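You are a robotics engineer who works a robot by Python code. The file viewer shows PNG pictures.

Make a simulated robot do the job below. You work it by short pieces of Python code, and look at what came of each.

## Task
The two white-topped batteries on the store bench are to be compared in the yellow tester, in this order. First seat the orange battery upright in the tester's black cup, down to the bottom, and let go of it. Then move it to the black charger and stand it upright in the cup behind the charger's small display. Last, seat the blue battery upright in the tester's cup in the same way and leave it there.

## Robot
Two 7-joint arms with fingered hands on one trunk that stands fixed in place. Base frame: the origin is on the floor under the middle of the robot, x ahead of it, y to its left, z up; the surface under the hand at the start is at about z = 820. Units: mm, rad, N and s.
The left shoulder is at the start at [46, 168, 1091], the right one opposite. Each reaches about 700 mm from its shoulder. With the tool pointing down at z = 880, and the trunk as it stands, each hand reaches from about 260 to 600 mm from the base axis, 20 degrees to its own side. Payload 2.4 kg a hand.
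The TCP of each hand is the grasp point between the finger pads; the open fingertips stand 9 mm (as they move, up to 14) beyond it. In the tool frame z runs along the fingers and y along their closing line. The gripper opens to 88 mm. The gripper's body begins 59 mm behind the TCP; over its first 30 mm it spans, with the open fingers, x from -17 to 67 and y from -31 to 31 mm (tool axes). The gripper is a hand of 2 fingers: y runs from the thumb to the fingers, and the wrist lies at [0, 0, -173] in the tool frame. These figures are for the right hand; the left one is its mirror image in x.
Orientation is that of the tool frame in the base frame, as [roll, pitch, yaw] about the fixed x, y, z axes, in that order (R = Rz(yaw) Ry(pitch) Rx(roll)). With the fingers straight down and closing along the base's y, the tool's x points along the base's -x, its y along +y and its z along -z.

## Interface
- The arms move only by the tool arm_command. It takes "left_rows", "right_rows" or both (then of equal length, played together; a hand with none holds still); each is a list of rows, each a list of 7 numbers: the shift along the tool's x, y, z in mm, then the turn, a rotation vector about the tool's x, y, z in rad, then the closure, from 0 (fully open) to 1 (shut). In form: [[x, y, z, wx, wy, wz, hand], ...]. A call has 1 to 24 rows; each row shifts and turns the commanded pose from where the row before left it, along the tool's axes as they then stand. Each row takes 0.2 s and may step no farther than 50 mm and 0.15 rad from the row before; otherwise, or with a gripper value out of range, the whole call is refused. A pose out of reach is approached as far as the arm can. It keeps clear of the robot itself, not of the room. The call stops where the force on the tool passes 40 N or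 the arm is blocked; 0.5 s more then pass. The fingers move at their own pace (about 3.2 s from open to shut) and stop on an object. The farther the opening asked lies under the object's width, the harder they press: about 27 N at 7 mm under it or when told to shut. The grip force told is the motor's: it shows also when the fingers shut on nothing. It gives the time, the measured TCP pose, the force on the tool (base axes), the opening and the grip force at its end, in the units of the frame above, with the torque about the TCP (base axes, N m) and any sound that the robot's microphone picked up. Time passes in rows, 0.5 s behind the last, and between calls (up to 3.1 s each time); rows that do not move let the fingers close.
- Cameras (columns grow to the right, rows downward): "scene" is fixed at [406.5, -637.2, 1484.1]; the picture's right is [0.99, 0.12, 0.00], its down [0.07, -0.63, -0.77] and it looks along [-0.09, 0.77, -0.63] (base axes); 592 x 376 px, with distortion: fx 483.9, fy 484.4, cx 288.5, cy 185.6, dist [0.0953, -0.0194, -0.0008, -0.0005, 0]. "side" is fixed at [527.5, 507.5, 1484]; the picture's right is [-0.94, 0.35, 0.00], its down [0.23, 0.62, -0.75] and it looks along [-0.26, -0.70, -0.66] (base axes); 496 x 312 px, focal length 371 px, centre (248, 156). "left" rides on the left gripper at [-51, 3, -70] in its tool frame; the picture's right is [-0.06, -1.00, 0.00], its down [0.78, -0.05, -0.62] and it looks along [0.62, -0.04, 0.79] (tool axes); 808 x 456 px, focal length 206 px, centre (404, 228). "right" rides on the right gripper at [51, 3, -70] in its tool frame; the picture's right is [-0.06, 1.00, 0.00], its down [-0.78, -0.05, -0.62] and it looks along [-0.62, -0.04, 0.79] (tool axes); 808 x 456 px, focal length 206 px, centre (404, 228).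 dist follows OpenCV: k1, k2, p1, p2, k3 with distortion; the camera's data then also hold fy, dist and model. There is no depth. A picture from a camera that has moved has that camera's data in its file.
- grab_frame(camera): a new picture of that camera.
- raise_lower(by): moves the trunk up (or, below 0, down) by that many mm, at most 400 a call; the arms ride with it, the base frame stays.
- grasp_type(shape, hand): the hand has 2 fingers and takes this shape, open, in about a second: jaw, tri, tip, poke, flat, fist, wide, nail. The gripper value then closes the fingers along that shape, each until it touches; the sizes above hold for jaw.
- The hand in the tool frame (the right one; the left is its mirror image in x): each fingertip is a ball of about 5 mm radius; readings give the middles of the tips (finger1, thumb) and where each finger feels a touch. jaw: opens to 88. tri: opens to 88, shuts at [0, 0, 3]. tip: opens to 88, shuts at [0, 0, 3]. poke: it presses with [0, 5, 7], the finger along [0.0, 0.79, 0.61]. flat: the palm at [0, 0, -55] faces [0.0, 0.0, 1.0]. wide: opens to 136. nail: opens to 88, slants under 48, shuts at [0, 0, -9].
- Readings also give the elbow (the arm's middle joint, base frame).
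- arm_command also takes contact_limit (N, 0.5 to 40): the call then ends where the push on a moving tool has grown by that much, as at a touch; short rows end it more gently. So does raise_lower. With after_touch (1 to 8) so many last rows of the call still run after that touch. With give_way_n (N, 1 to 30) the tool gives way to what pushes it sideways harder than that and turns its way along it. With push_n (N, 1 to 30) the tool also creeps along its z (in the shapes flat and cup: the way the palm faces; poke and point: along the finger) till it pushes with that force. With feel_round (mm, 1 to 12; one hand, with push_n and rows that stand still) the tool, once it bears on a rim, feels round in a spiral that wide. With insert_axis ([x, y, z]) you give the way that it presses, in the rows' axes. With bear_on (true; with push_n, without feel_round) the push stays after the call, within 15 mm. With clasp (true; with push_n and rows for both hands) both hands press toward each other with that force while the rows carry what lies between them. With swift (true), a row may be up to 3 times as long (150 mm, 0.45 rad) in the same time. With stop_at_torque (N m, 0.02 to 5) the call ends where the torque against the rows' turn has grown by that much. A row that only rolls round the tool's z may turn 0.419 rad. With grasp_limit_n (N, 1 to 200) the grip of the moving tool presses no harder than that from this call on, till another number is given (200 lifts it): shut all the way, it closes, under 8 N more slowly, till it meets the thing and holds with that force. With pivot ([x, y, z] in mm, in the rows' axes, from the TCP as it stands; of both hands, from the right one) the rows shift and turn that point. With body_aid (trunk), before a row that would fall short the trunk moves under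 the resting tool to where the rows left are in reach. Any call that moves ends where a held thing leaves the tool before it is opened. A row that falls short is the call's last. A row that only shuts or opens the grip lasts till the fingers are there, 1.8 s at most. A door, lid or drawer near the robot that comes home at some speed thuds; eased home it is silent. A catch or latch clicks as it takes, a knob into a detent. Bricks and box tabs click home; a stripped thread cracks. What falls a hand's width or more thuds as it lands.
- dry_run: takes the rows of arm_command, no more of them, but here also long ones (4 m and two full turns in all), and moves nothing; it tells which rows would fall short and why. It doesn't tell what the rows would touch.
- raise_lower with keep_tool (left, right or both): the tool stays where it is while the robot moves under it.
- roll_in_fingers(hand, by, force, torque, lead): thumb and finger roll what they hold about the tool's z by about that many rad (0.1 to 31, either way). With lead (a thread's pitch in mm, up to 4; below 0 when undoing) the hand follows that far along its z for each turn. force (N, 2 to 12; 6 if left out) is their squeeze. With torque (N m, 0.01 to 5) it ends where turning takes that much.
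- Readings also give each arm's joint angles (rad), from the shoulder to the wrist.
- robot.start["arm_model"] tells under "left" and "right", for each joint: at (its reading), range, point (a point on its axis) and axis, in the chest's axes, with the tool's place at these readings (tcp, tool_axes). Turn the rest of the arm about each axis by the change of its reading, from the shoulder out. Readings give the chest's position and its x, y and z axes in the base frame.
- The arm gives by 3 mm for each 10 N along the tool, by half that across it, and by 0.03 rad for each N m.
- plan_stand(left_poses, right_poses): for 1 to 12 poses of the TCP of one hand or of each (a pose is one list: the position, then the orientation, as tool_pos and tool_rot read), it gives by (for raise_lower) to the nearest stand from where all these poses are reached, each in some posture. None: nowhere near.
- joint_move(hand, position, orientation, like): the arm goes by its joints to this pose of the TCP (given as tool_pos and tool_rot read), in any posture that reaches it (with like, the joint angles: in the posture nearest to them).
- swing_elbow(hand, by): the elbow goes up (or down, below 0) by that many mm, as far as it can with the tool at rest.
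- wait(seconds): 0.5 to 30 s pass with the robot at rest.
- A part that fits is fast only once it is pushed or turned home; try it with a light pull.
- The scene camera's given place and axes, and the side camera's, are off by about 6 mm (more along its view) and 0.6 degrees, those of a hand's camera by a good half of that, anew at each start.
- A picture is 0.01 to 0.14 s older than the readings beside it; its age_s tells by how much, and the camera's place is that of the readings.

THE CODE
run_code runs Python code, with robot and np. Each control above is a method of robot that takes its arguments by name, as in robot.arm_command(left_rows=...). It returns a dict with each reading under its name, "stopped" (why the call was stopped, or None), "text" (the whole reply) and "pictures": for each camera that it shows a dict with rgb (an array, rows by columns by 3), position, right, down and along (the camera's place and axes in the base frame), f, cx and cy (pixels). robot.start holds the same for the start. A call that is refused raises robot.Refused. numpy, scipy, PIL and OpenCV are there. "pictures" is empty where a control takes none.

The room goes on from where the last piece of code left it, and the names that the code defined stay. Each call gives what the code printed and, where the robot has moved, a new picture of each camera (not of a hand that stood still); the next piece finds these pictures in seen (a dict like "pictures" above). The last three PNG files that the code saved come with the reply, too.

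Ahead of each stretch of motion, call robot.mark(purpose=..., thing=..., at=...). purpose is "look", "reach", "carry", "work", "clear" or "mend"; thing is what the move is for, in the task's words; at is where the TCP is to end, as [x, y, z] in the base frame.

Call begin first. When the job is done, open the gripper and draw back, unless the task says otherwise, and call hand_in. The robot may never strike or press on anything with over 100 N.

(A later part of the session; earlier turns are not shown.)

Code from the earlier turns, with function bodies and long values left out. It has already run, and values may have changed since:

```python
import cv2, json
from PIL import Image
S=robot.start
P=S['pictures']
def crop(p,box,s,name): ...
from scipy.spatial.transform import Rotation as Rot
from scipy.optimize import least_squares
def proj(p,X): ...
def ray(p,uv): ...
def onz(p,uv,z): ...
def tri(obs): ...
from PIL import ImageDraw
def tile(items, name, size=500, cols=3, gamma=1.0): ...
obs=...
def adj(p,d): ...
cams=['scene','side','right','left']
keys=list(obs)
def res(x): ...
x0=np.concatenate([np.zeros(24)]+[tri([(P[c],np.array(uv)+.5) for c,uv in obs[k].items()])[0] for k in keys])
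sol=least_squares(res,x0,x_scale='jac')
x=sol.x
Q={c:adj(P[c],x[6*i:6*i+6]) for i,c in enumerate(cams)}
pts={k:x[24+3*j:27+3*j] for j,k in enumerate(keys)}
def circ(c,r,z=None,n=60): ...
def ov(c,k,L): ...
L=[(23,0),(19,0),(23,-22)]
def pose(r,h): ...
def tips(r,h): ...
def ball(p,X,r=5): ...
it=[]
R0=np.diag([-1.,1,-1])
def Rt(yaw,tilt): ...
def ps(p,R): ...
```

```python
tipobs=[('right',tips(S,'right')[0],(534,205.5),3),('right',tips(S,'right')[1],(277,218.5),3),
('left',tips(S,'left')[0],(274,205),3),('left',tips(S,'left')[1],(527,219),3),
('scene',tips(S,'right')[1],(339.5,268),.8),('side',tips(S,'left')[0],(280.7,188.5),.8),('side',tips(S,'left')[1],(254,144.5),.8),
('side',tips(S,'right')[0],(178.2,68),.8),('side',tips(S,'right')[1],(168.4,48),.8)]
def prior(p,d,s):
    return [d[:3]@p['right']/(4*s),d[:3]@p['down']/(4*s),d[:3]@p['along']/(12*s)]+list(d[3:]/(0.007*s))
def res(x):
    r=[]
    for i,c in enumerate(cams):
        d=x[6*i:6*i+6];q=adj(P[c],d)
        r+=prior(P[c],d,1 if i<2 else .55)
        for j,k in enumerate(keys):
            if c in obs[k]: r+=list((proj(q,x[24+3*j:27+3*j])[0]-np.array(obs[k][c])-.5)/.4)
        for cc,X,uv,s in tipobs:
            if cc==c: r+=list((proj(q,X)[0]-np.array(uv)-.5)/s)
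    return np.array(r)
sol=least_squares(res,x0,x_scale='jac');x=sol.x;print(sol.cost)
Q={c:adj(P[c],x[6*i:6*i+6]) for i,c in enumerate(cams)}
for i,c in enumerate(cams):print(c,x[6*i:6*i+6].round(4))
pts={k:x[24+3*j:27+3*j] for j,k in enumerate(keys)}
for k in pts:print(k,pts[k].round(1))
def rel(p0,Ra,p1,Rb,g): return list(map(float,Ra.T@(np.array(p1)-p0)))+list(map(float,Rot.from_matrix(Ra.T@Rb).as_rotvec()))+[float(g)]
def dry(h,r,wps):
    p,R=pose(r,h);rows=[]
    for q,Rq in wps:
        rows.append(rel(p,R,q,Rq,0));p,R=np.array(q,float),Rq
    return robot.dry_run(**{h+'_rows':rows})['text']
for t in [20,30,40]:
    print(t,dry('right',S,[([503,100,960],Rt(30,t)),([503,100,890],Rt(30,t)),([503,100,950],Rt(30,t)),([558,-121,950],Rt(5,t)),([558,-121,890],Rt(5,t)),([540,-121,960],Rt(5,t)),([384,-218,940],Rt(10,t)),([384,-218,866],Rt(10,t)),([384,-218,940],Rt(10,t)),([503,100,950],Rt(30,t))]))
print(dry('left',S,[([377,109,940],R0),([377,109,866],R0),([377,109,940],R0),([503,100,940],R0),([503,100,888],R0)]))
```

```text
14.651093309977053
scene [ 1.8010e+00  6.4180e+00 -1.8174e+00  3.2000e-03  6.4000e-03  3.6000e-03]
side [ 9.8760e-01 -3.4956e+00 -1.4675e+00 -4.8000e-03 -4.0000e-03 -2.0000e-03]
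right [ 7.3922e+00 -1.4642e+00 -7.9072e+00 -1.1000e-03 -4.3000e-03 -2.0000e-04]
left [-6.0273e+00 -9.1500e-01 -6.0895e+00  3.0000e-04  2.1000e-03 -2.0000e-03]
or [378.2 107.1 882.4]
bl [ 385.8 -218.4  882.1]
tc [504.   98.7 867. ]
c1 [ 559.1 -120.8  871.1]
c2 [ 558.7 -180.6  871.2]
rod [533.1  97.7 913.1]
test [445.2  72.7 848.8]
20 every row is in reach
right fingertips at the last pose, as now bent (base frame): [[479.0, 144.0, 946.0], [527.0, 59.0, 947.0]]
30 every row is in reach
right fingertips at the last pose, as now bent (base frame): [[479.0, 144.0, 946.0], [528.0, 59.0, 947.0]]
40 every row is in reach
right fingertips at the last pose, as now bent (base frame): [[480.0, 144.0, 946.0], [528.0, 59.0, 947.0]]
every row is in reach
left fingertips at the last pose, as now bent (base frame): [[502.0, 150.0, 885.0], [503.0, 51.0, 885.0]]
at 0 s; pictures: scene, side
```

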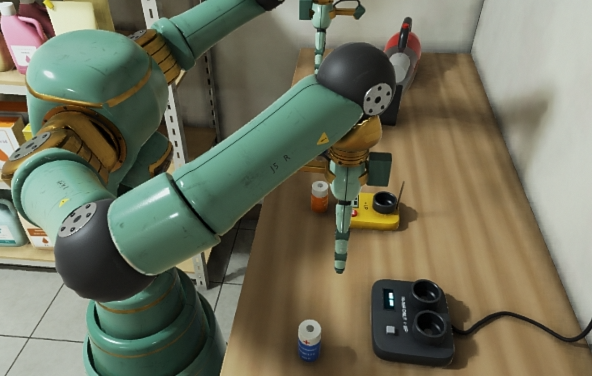

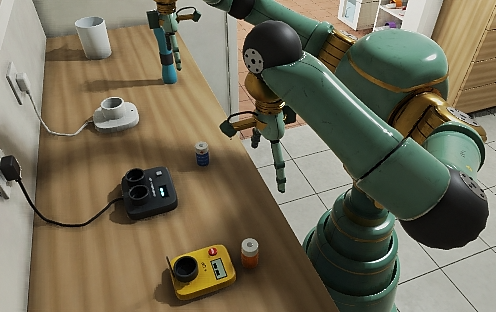

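```python
from scipy.spatial.transform import Slerp
last=S
def rows_from(p,R,poses,gs):
    out=[]
    for (q,Rq),g in zip(poses,gs):
        out.append(rel(p,R,q,Rq,g));p,R=np.array(q,float),Rq
    return out
def path(p,R,wps,R1,step=32,rstep=.1,blend=25,n=None,rot_span=(0,1)):
    W=[np.array(p,float)]+[np.array(w,float) for w in wps]
    D=[W[0]]
    for i in range(1,len(W)-1):
        a,b,c=W[i-1],W[i],W[i+1]
        la,lc=np.linalg.norm(a-b),np.linalg.norm(c-b)
        s=b+(a-b)/la*min(blend,la*.5);e=b+(c-b)/lc*min(blend,lc*.5)
        for t in np.linspace(0,1,15): D.append((1-t)**2*s+2*t*(1-t)*b+t*t*e)
    D.append(W[-1]);D=np.array(D)
    s=np.r_[0,np.cumsum(np.linalg.norm(np.diff(D,axis=0),axis=1))]
    ang=np.linalg.norm(Rot.from_matrix(R.T@R1).as_rotvec())/(rot_span[1]-rot_span[0])
    if n is None: n=int(max(2,np.ceil(s[-1]*1.35/step),np.ceil(ang*1.35/rstep)))
    n=min(n,24)
    t=(np.arange(n)+.5)/n; v=np.minimum(1,np.minimum(t,1-t)/.25); u=np.cumsum(v)/v.sum()
    sl=Slerp([0,1],Rot.from_matrix([R,R1]))
    return [(np.array([np.interp(x*s[-1],s,D[:,k]) for k in range(3)]),sl(np.clip((x-rot_span[0])/(rot_span[1]-rot_span[0]),0,1)).as_matrix()) for x in u]
def show(r,h):
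    print('stopped:',r['stopped'],'t',r['t'])
    for l in r['text'].split('\n'):
        if l.startswith(h) or not (l.startswith('left') or l.startswith('right') or l.startswith('t:') or l.startswith('chest axes') or l.startswith('trunk')): print(l)
G={'left':0.,'right':0.}
def mk(h,wps,R1,g=None,**kw):
    p,R=pose(last,h);ps_=path(p,R,wps,R1,**kw)
    g=G[h] if g is None else g
    return rows_from(p,R,ps_,[g]*len(ps_))
def go(h,wps,R1,g=None,opts={},**kw):
    global last
    rows=mk(h,wps,R1,g,**kw)
    last=robot.arm_command(**{h+'_rows':rows},**opts); G[h]=rows[-1][6]
    show(last,h);return last
robot.mark(purpose='reach',thing='orange battery',at=[378,107,868])
r=go('left',[[378,107,980],[378,107,915]],R0,g=.27)
H=[(S,P)]
```

```text
stopped: None t 2.8
left_tool_pos: [376.3, 108.6, 915.2]
left_tool_rot: [-3.141, -0.002, 3.141]
left_force: [-0.4, -0.4, -0.2]
left_torque: [0.0, 0.01, 0.03]
left_grip_width: 63.7
left_grip_force: 0.0
left_shape: jaw
left_fingertips: [[0.5, 37.8, 3.6], [0.5, -37.4, 2.8]]
left_joint angles: [1.752, 0.752, -1.674, 1.974, -1.538, 1.503, -0.354]
left_elbow: [259.9, 331.8, 1103.7]
left joints allow a turn about the tool's z of: [2.618, -3.316]
chest position: [29.7, -0.1, 1093.7]
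at 3 s; pictures: scene, left, side
```

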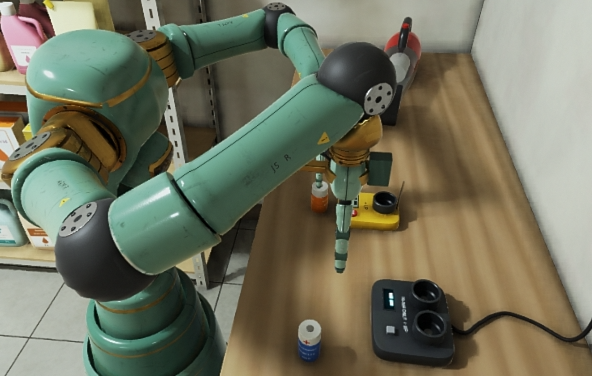

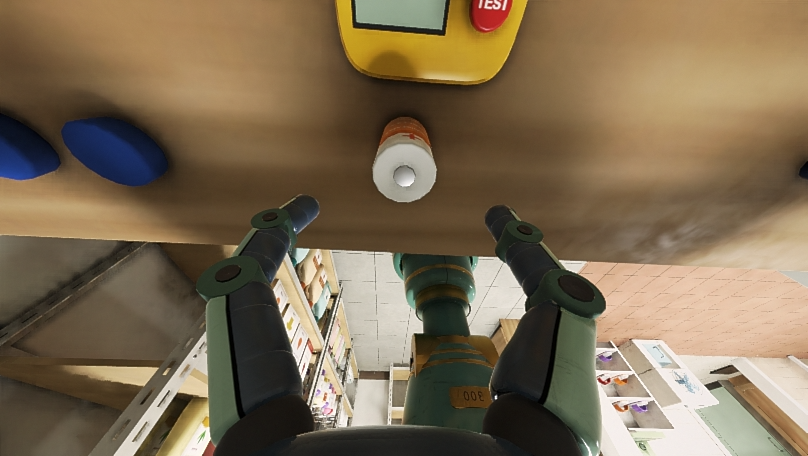

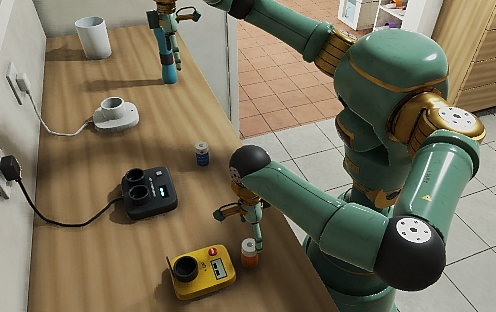

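```python
V1=dict(seen);r1=last
print({a:b for a,b in V1['left'].items() if a!='rgb'})
tile([(V1['left'],(404,162),50),(V1['left'],(300,212),30),(V1['left'],(503,220),30),(V1['side'],(250,240),30),(V1['scene'],(320,180),30),(V1['left'],(470,30),50)],'a.png')
tile([(P['left'],(445,30),40),(P['right'],(655,110),40),(P['side'],(216,262),25),(V1['left'],(400,30),60)],'b.png',cols=2)
```

```text
{'position': array([428. , 111.7, 983.3]), 'right': array([ 0.0605, -0.9982, -0.0016]), 'down': array([-0.7831, -0.0484,  0.62  ]), 'along': array([-0.619 , -0.0362, -0.7846]), 'f': 206.1, 'cx': 404.0, 'cy': 228.0, 'age_s': 0.028}
at 3 s; pictures: a.png, b.png
```

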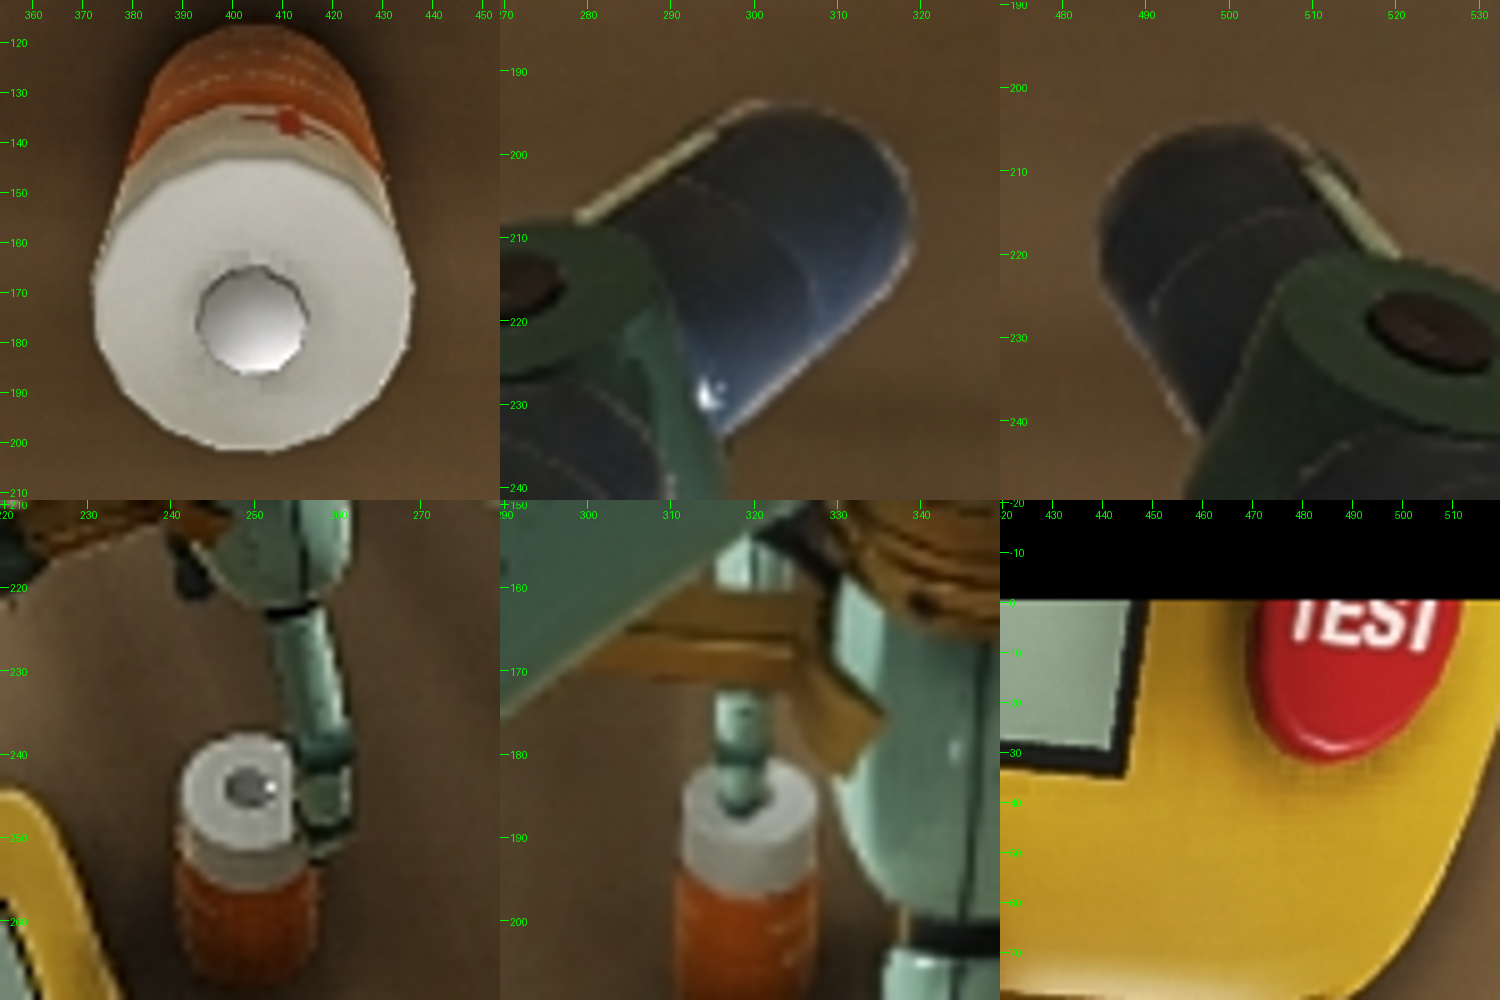

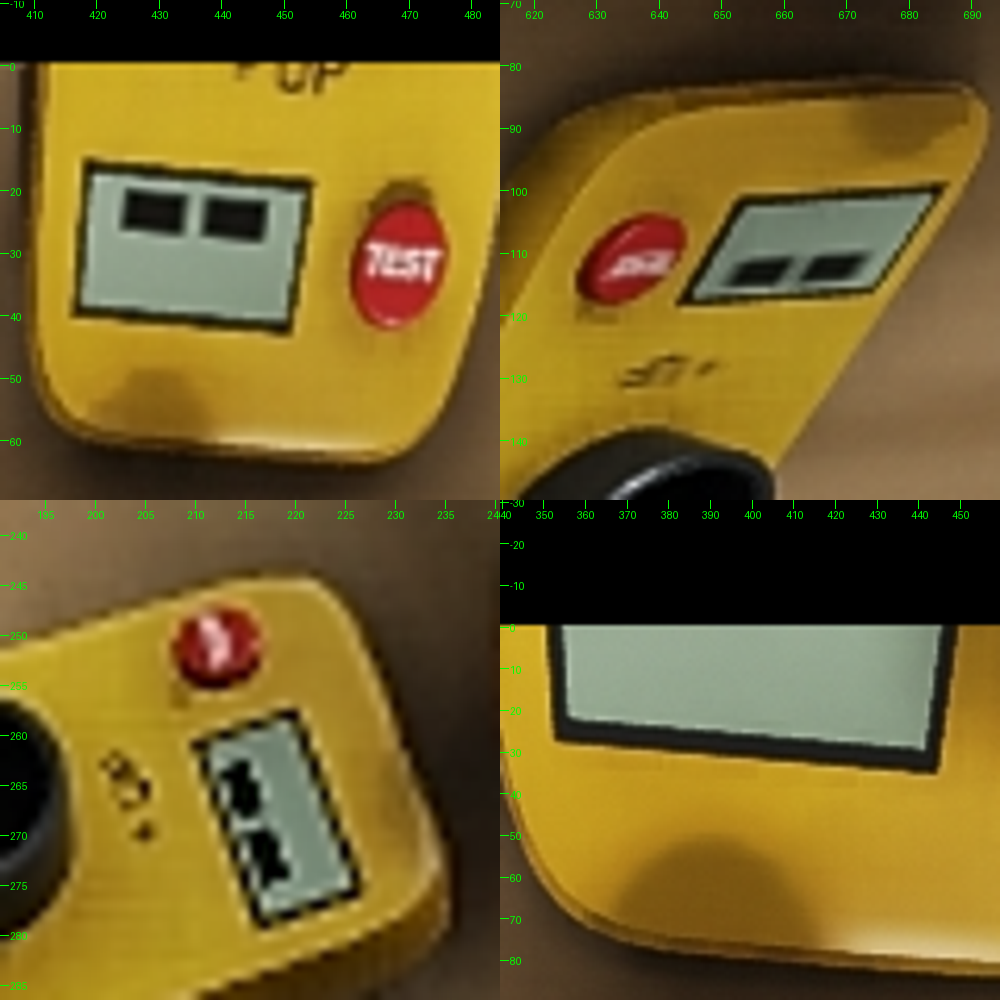

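```python
g=robot.grab_frame(camera='left');print(g['text']);print(g.keys())
views={'scene':('scene',P['scene']),'side':('side',P['side']),'right':('right',P['right']),'left':('left',P['left']),'L1':('left',V1['left'])}
obs['or']['L1']=(403.6,175.6)
obs['test']={'scene':(354,212.6),'side':(212.3,250.6),'right':(637.5,111.5),'left':(468.7,31.8),'L1':(492,3.5)}
obs['d1']={'left':(451.2,43.3),'L1':(444.5,35.3),'right':(652.8,101.3),'side':(220.3,257)}
obs['d2']={'left':(415.8,40.3),'L1':(352.5,27.6),'right':(686.5,98.6),'side':(226.8,275.8)}
obs['d3']={'left':(417.6,14.7),'right':(674.8,116.5),'side':(216.6,279.6)}
obs['d4']={'left':(454.8,18),'right':(642.6,118.6),'side':(209.6,260.7)}
tipobs+=[('L1',tips(r1,'left')[0],(306,206.5),3),('L1',tips(r1,'left')[1],(497.5,217),3),('scene',tips(r1,'left')[1],(318.2,184.8),.8),('side',tips(r1,'left')[0],(258.3,249.5),.8)]
def cadj(p,d):
    B=np.stack([p['right'],p['down'],p['along']],1)
    return adj(p,np.r_[B@d[:3],B@d[3:]])
def BA(verbose=True):
    global pts,Q,CE
    keys=list(obs);hv=[v for v in views if views[v][0] in('left','right')]
    def unpack(x):
        CE={c:x[6*i:6*i+6] for i,c in enumerate(cams)}
        VE={v:x[24+6*i:30+6*i] for i,v in enumerate(hv)}
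        o=24+6*len(hv)
        pt={k:x[o+3*j:o+3*j+3] for j,k in enumerate(keys)}
        Qv={v:cadj(p,CE[c]+VE.get(v,0)) for v,(c,p) in views.items()}
        return CE,VE,pt,Qv
    def res(x):
        CE,VE,pt,Qv=unpack(x);r=[]
        for c in cams: r+=list(CE[c]/(np.array([4,4,12,.007,.007,.007])*(1 if c in('scene','side') else .55)))
        for v in hv: r+=list(VE[v]/np.array([.7,.7,.7,.002,.002,.002]))
        for k in keys:
            for v,uv in obs[k].items(): r+=list((proj(Qv[v],pt[k])[0]-np.array(uv[:2])-.5)/(uv[2] if len(uv)>2 else .45))
        for v,X,uv,s in tipobs: r+=list((proj(Qv[v],X)[0]-np.array(uv)-.5)/s)
        return np.array(r)
    x0=np.concatenate([np.zeros(24+6*len(hv))]+[tri([(views[v][1],np.array(uv[:2])+.5) for v,uv in obs[k].items()])[0] for k in keys])
    sol=least_squares(res,x0,x_scale='jac')
    CE,VE,pts,Q=unpack(sol.x)
    sd=np.sqrt(np.diag(np.linalg.inv(sol.jac.T@sol.jac)));o=24+6*len(hv)
    print('cost',sol.cost,len(sol.fun)-len(x0))
    for c in cams: print(c,CE[c][:3].round(1),CE[c][3:].round(4))
    for v in hv: print(v,VE[v][:3].round(1),VE[v][3:].round(4))
    for j,k in enumerate(keys): print(k,pts[k].round(1),sd[o+3*j:o+3*j+3].round(1))
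np.set_printoptions(suppress=True)
BA()
L=[(16,-1.5),(16.5,-17),(16.5,-60)]
tile([(V1['left'],(404,162),50,ov('L1','or',L)),(P['right'],(710,45),55,ov('right','or',L))],'a.png',size=700,gamma=.7)
```

```text
taken
dict_keys(['stopped', 'text', 'taken', 'pictures'])
cost 18.92962452506041 73
scene [ 2.4 -3.1  3.3] [ 0.0035 -0.0067  0.0032]
side [-3.3 -1.6 -1.3] [0.001  0.0001 0.0043]
right [-0.9  0.8 10.6] [-0.003  -0.0007 -0.0006]
left [0.6 1.7 7.2] [-0.0016 -0.0033 -0.0005]
right [-0.1  0.1  0.1] [-0.0008 -0.0002 -0.0002]
left [-0.1 -0.2  0.5] [-0.0006 -0.0013  0.    ]
L1 [ 0.1  0.4 -0.4] [ 0.0002  0.0005 -0.0002]
or [378.  108.3 881.3] [0.6 0.6 1. ]
bl [ 385.5 -218.3  881. ] [0.7 0.8 1.2]
tc [504.4 100.3 865.5] [0.8 0.9 1.2]
c1 [ 559.7 -120.2  869.6] [0.9 0.9 1.3]
c2 [ 559.3 -180.2  869.7] [1.  0.9 1.4]
rod [533.7  99.1 911.9] [0.7 0.9 1.1]
test [445.1  74.  848.2] [0.6 0.6 1. ]
d1 [434.2  92.1 843.9] [0.6 0.6 1.1]
d2 [434.2 136.1 844.2] [0.7 0.7 1.2]
d3 [456.1 136.3 844.4] [0.7 0.8 1.2]
d4 [456.2  92.3 844. ] [0.7 0.7 1.2]
at 3 s; pictures: a.png
```

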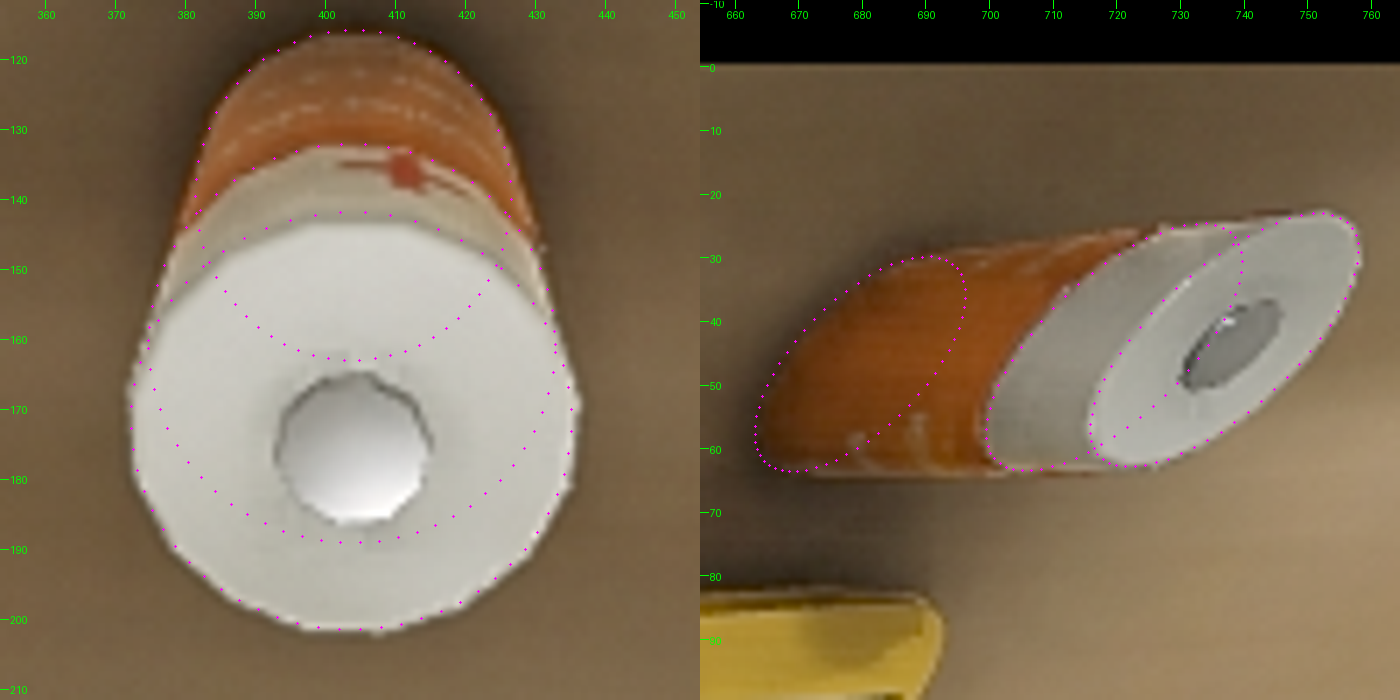

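```python
last=dict(last);last['left_tool_pos']=[376.9,108.2,914.7]
rows=mk('left',[[378.2,108.3,865]],R0,n=4)+[[0,0,0,0,0,0,.8]]+[[0,0,0,0,0,0,.8]]
last=robot.arm_command(left_rows=rows,grasp_limit_n=20);G['left']=.8;show(last,'left')
```

```text
stopped: None t 5.4
left_tool_pos: [378.7, 109.6, 866.0]
left_tool_rot: [3.14, 0.006, -3.141]
left_force: [0.1, 0.1, -0.2]
left_mean force: [0.33, 0.38, -0.02]
left_torque: [0.0, 0.04, 0.01]
left_grip_width: 26.9
left_grip_force: 20.1
left_shape: jaw
left_fingertips: [[0.1, 16.8, 2.8], [0.0, -19.9, 2.9]]
left_touch: [[-0.4, 14.3, 2.7], [0.6, -17.9, 1.4]]
left_joint angles: [1.646, 0.742, -1.73, 1.953, -1.663, 1.414, -0.351]
left_elbow: [265.0, 330.3, 1083.7]
left joints allow a turn about the tool's z of: [2.618, -3.316]
chest position: [29.9, -0.1, 1093.7]
at 5 s; pictures: scene, left, side
```

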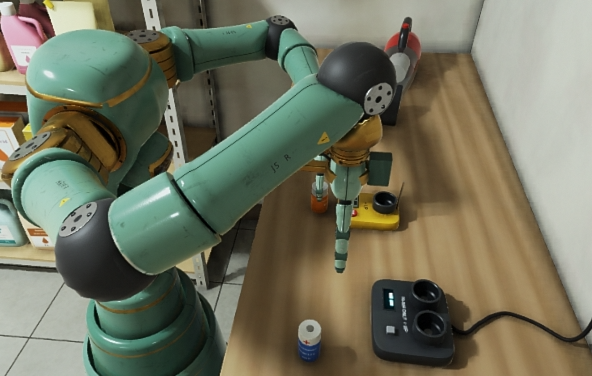

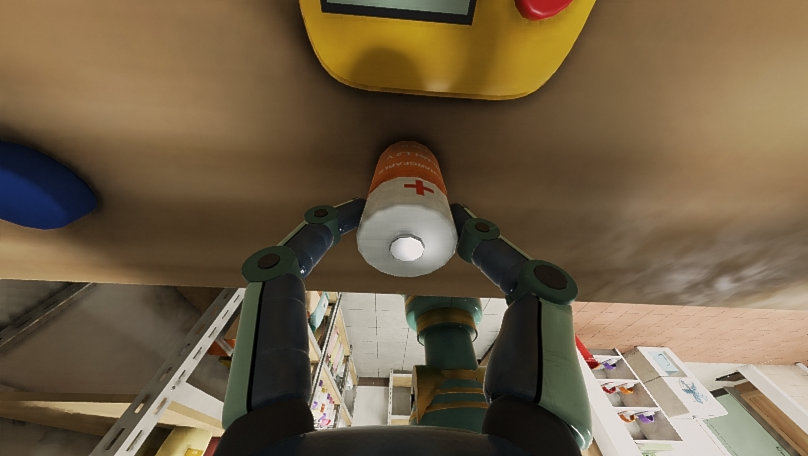

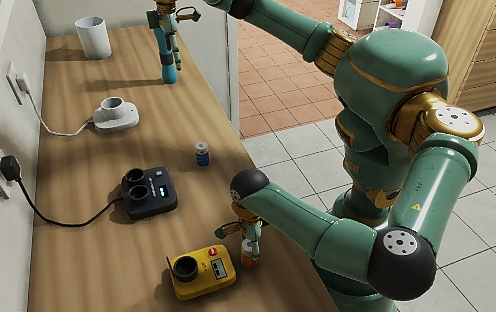

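```python
V2=dict(seen);r2=last
robot.mark(purpose='carry',thing='orange battery',at=[505,102,891])
r=go('left',[[378.7,109.6,938],[504.8,101.8,938],[504.8,101.8,921]],R0,blend=40,step=28)
```

```text
stopped: None t 7.7
left_tool_pos: [504.9, 100.0, 920.1]
left_tool_rot: [3.138, -0.002, -3.141]
left_force: [0.0, 1.3, -1.4]
left_torque: [0.02, -0.02, 0.03]
left_grip_width: 27.0
left_grip_force: 19.9
left_shape: jaw
left_fingertips: [[0.1, 16.8, 2.8], [0.0, -19.9, 2.9]]
left_touch: [[0.2, 15.4, 3.2], [-0.4, -18.1, 1.6]]
left_joint angles: [1.714, 0.429, -1.627, 1.208, -1.527, 1.548, -0.794]
left_elbow: [303.2, 254.3, 1099.0]
left joints allow a turn about the tool's z of: [2.094, -3.84]
chest position: [29.8, -0.7, 1093.9]
at 8 s; pictures: scene, left, side
```

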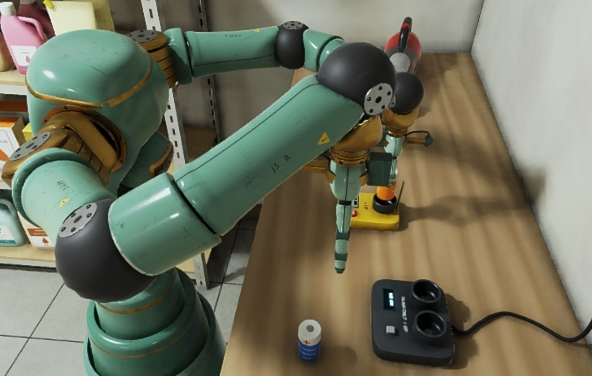

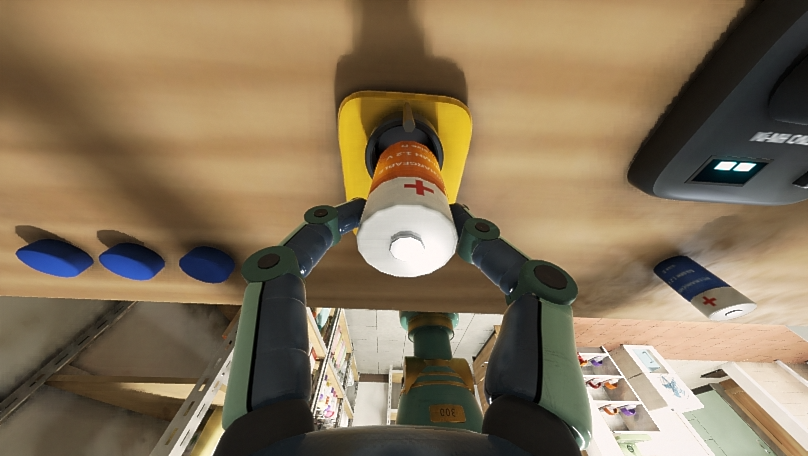

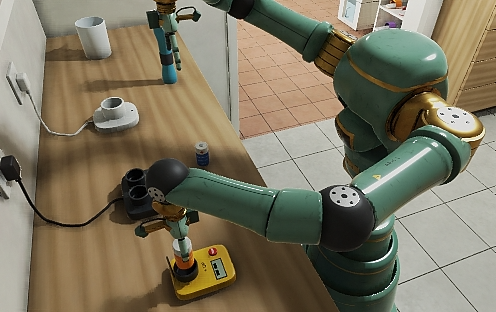

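```python
V3=dict(seen);r3=last
q2=cadj(V2['left'],CE['left']);q3=cadj(V3['left'],CE['left'])
def camT(q): return q['position'],np.stack([q['right'],q['down'],q['along']],1)
def carry(qa,qb,X):
    pa,Ba=camT(qa);pb,Bb=camT(qb);return pb+Bb@np.linalg.solve(Ba,np.array(X)-pa)
top=carry(q2,q3,pts['or']-[0,0,1.5]);bot=carry(q2,q3,pts['or']-[0,0,60.5]);print(top,bot)
def oc(q,c,r,dz=0): return proj(q,circ(c,r,c[2]+dz))-.5
tile([(V2['left'],(406,205),80,[oc(q2,pts['or'],16,-1.5),oc(q2,pts['or'],16.5,-60.5)]),
(V3['left'],(406,160),55,[oc(q3,bot,16.5),oc(q3,pts['tc'],22.3),oc(q3,pts['tc'],18.7)]),
(V3['scene'],(386,197),25,[oc(Q['scene'],bot,16.5),oc(Q['scene'],pts['tc'],22.3)]),
(V3['side'],(186,260),25,[oc(Q['side'],bot,16.5),oc(Q['side'],pts['tc'],22.3)])],'a.png',size=700,cols=2,gamma=.6)
```

```text
[503.07694995 101.26545925 934.75654665] [502.80791812 101.32037441 875.75471302]
at 8 s; pictures: a.png
```

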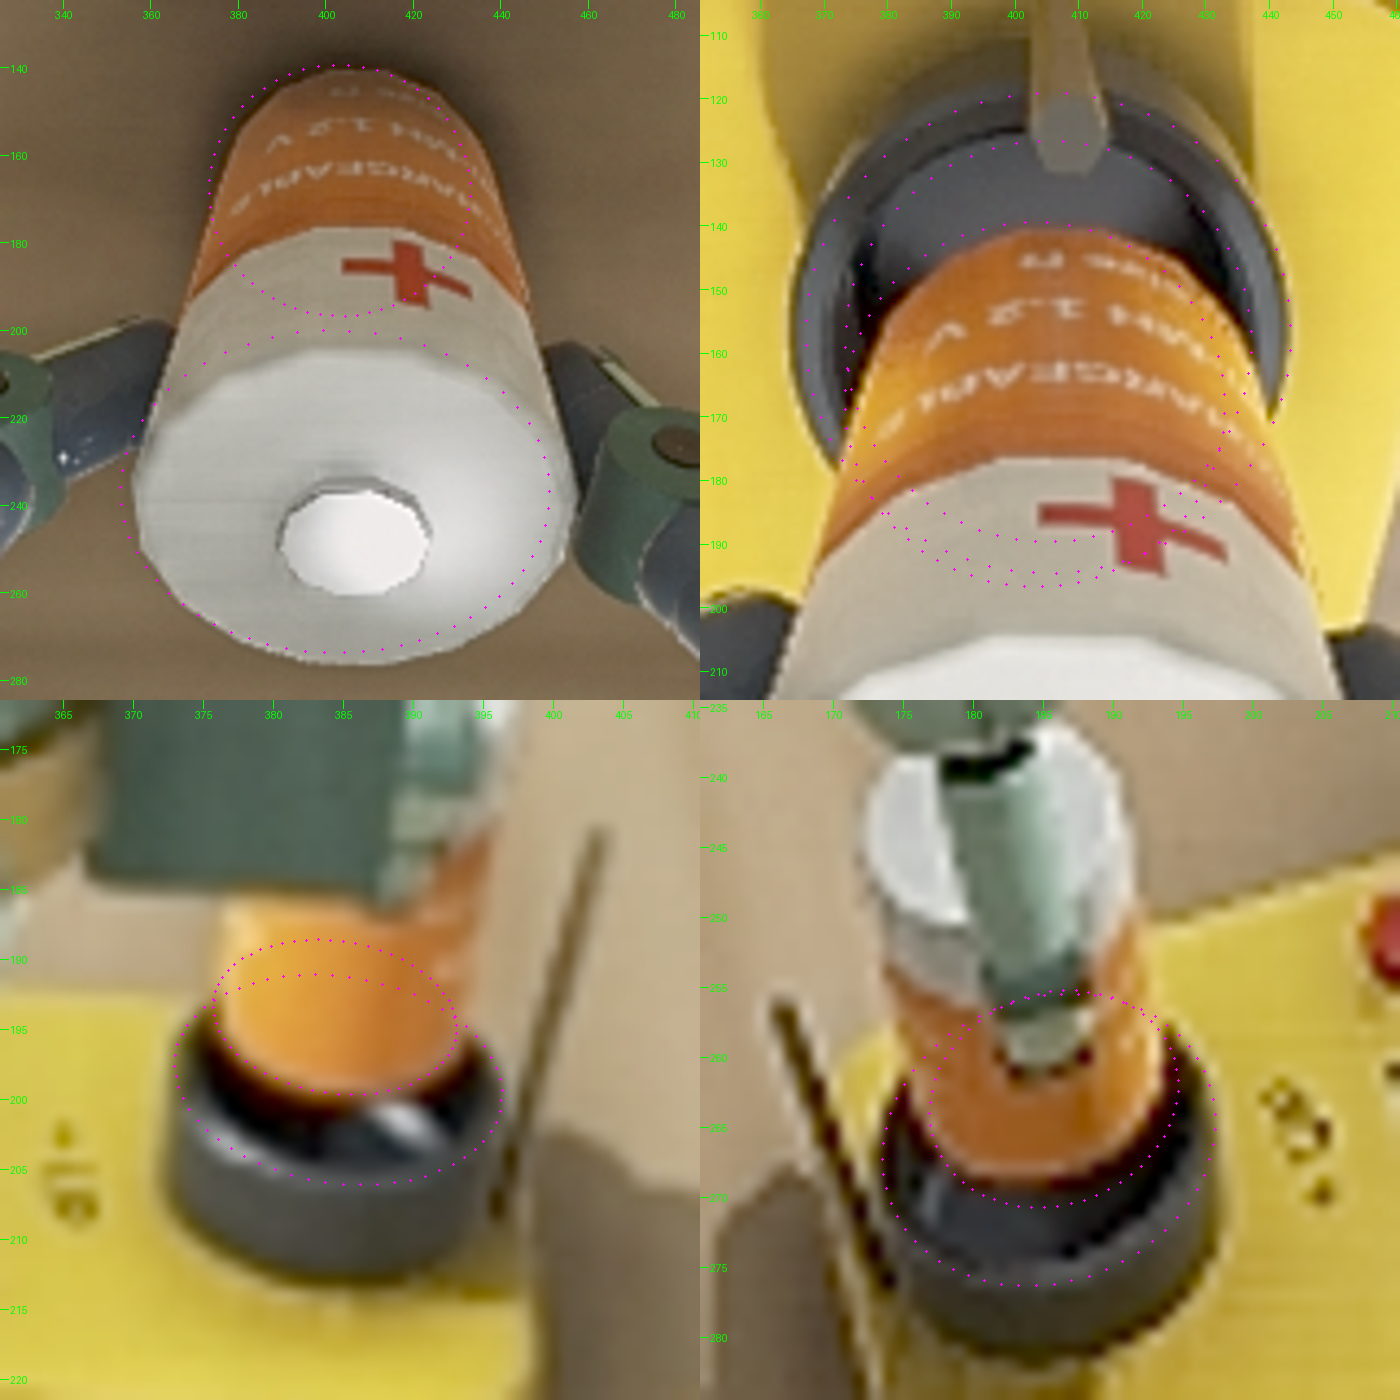

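```python
def drows(h,ds,g=None):
    p,R=pose(last,h);g=G[h] if g is None else g
    return [list(map(float,R.T@np.array(d,float)))+[0,0,0,g] for d in ds]
rows=drows('left',[[1.4,1.2,-3]]+[[0,0,-5]]*4+[[0,0,-3]]*2+[[0,0,-2]]*4)
last=robot.arm_command(left_rows=rows,contact_limit=5);show(last,'left')
```

```text
stopped: stopped in row 11 (left hand): the force on the tool changed by as much as was asked; the commanded pose now lies on the row's line, as far along as the tool got t 10.4
left_tool_pos: [507.7, 101.9, 889.2]
left_tool_rot: [3.138, 0.0, -3.139]
left_force: [-0.6, -0.8, 1.3]
left_torque: [0.01, 0.02, -0.03]
left_grip_width: 27.1
left_grip_force: 20.3
left_shape: jaw
left_fingertips: [[0.1, 16.8, 2.8], [0.1, -19.8, 1.7]]
left_touch: [[0.6, 14.2, 3.2], [-0.7, -18.0, 1.8]]
left_joint angles: [1.655, 0.419, -1.644, 1.176, -1.559, 1.489, -0.812]
left_elbow: [305.2, 252.1, 1084.8]
left joints allow a turn about the tool's z of: [2.094, -3.84]
chest position: [29.5, -0.8, 1093.9]
stopped in row 11 (left hand): the force on the tool changed by as much as was asked; the commanded pose now lies on the row's line, as far along as the tool got
at 10 s; pictures: scene, left, side
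```

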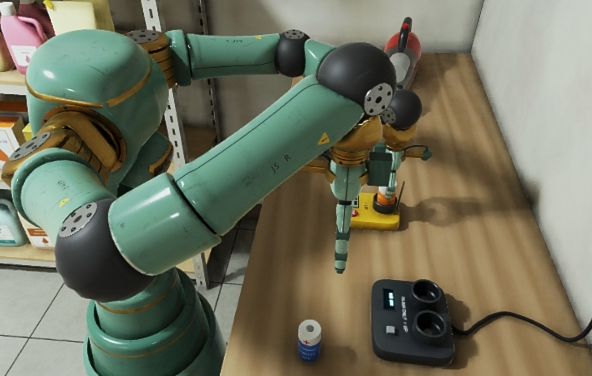

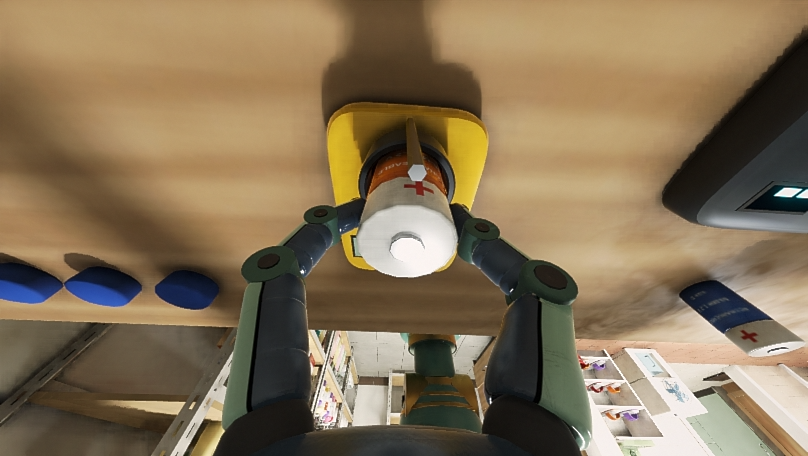

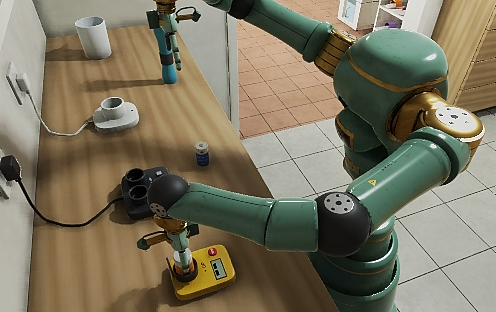

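```python
RT=Rt(25,25)
c=np.array([505,100.3,887.]);tcp=c-3*RT[:,2]
pre=tcp+np.array([-12,-6,45])
print(dry('right',last,[(pre+[-15,-10,45],RT),(pre,RT),(tcp,RT),(tcp+[0,0,55],RT),([558.5,-120.2,945],Rt(8,25)),([558.5,-120.2,890],Rt(8,25))]))
print(onz(Q['scene'],(390,125),820),onz(Q['scene'],(405,20),950))
robot.mark(purpose='clear',thing='orange battery',at=[390,270,1030])
last=robot.arm_command(left_rows=[[0,0,0,0,0,0,.33]]);G['left']=.33;show(last,'left')
assert last['left_grip_width']>50
pl,_=pose(last,'left')
Lr=mk('left',[pl+[0,0,75],[390,270,1030]],R0,blend=40,step=36)
Rr=mk('right',[pre+[-15,-10,45],pre],RT,g=.27,blend=60,step=36)
Rr=[[0,0,0,0,0,0,0.]]*3+Rr
print(len(Lr),len(Rr))
Lr+=[[0,0,0,0,0,0,.33]]*(len(Rr)-len(Lr))
def integ(p,R,rows):
    o=[]
    for w in rows:
        p=p+R@np.array(w[:3]);R=R@Rot.from_rotvec(w[3:6]).as_matrix();o.append(p)
    return np.array(o)
a=integ(*pose(last,'left'),Lr);b=integ(*pose(last,'right'),Rr)
print((a-b)[:,1].round())
assert (a-b)[:,1].min()>165
robot.mark(purpose='reach',thing='orange battery',at=[float(v) for v in tcp.round()])
last=robot.arm_command(left_rows=Lr,right_rows=Rr);G['right']=.27;show(last,'right');print(last['left_tool_pos'])
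```

```text
right hand would fall short: row 3, 4 (row 3: the arm would meet the other arm; short by 45.0 mm and 0.0 rad; another posture of the arm reaches the last pose; with body_aid the robot looks for a place from which the rows are in reach)
right fingertips at the last pose, as now bent (base frame): [[552.0, -70.0, 886.0], [565.0, -168.0, 887.0]]
[532.55163554 446.01060085 820.        ] [570.99990146 812.17035382 950.        ]
stopped: None t 11.7
left_tool_pos: [507.8, 101.9, 889.1]
left_tool_rot: [3.138, 0.0, -3.139]
left_force: [0.0, 0.2, -0.5]
left_mean force: [-0.1, -0.24, 0.45]
left_torque: [0.02, -0.02, -0.02]
left_grip_width: 59.8
left_grip_force: 0.1
left_shape: jaw
left_fingertips: [[0.5, 34.6, 4.7], [-0.2, -35.2, 2.8]]
left_joint angles: [1.655, 0.421, -1.644, 1.178, -1.559, 1.489, -0.812]
left_elbow: [304.6, 253.7, 1084.2]
left joints allow a turn about the tool's z of: [2.094, -3.84]
chest position: [29.7, -0.7, 1094.0]
11 19
[355. 355. 357. 370. 384. 391. 390. 386. 378. 361. 335. 303. 272. 241.
 210. 188. 180. 177. 176.]
stopped: None t 16.5
right_tool_pos: [491.2, 94.2, 934.4]
right_tool_rot: [3.141, 0.436, -2.71]
right_force: [-0.1, -0.6, 0.4]
right_torque: [0.01, -0.01, 0.0]
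right_grip_width: 63.5
right_grip_force: 0.1
right_shape: jaw
right_fingertips: [[0.1, 36.5, 3.4], [-0.5, -37.5, 2.5]]
right_joint angles: [1.787, 0.087, -1.73, 1.354, 1.368, -1.161, -0.661]
right_elbow: [314.3, -161.3, 1119.0]
right joints allow a turn about the tool's z of: [4.363, -2.269]
chest position: [29.5, 2.6, 1092.6]
[389.3, 270.6, 1030.8]
at 16 s; pictures: scene, right, left, side
```

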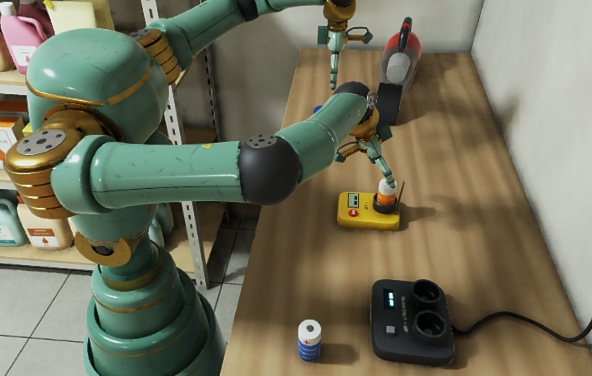

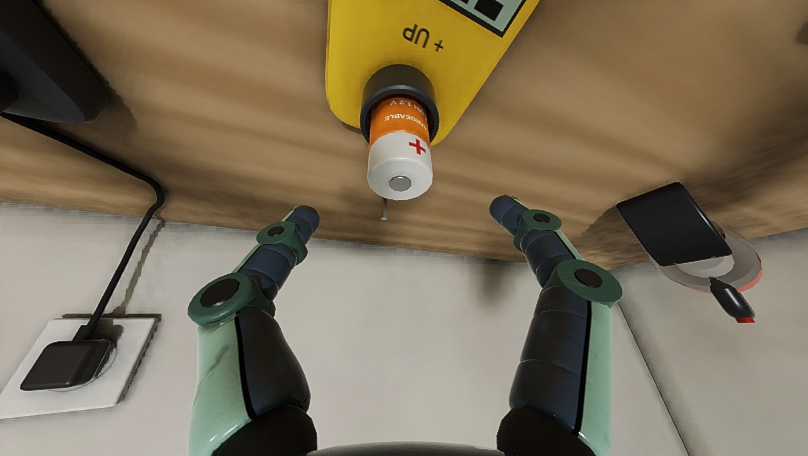

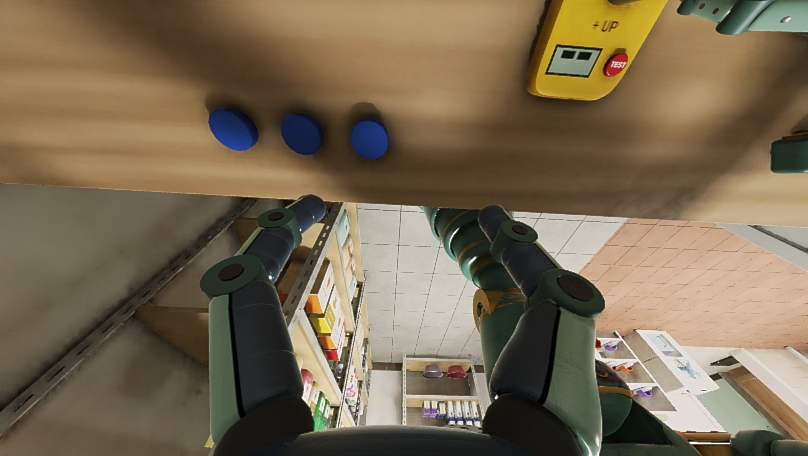

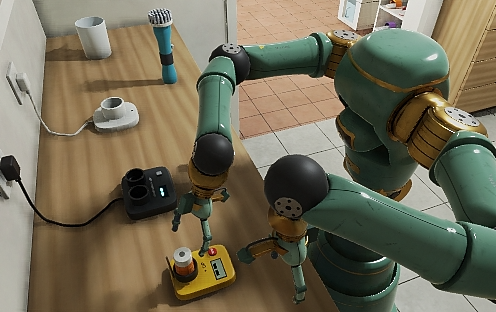

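```python
V4=dict(seen);r4=last
q4=cadj(V4['right'],CE['right'])
b0=np.array([505,100.3,903.5])
tile([(V4['right'],(400,140),85,[oc(q4,b0,16),oc(q4,pts['tc'],22.3),oc(q4,pts['tc'],22.3,-22),proj(q4,pts['rod'])-.5]),
(V4['right'],(490,30),40,[proj(q4,pts['d3'])-.5]),
(V4['scene'],(386,197),25,[oc(Q['scene'],b0,16),oc(Q['scene'],pts['tc'],22.3)]),
(V4['side'],(190,255),25,[oc(Q['side'],b0,16),oc(Q['side'],pts['tc'],22.3),ball(Q['side'],tips(r4,'right')[0])])],'a.png',size=700,cols=2,gamma=.6)
tile([(V4['right'],(398,190),40),(V4['right'],(302,220),25),(V4['right'],(505,210),25)],'b.png')
print(dry('right',last,[(tcp,RT),(tcp+[0,0,55],RT),([558.5,-120.2,945],Rt(8,25)),([558.5,-120.2,890],Rt(8,25))]))
```

```text
every row is in reach
right fingertips at the last pose, as now bent (base frame): [[555.0, -83.0, 888.0], [566.0, -157.0, 888.0]]
at 16 s; pictures: scene, side, a.png, b.png
```

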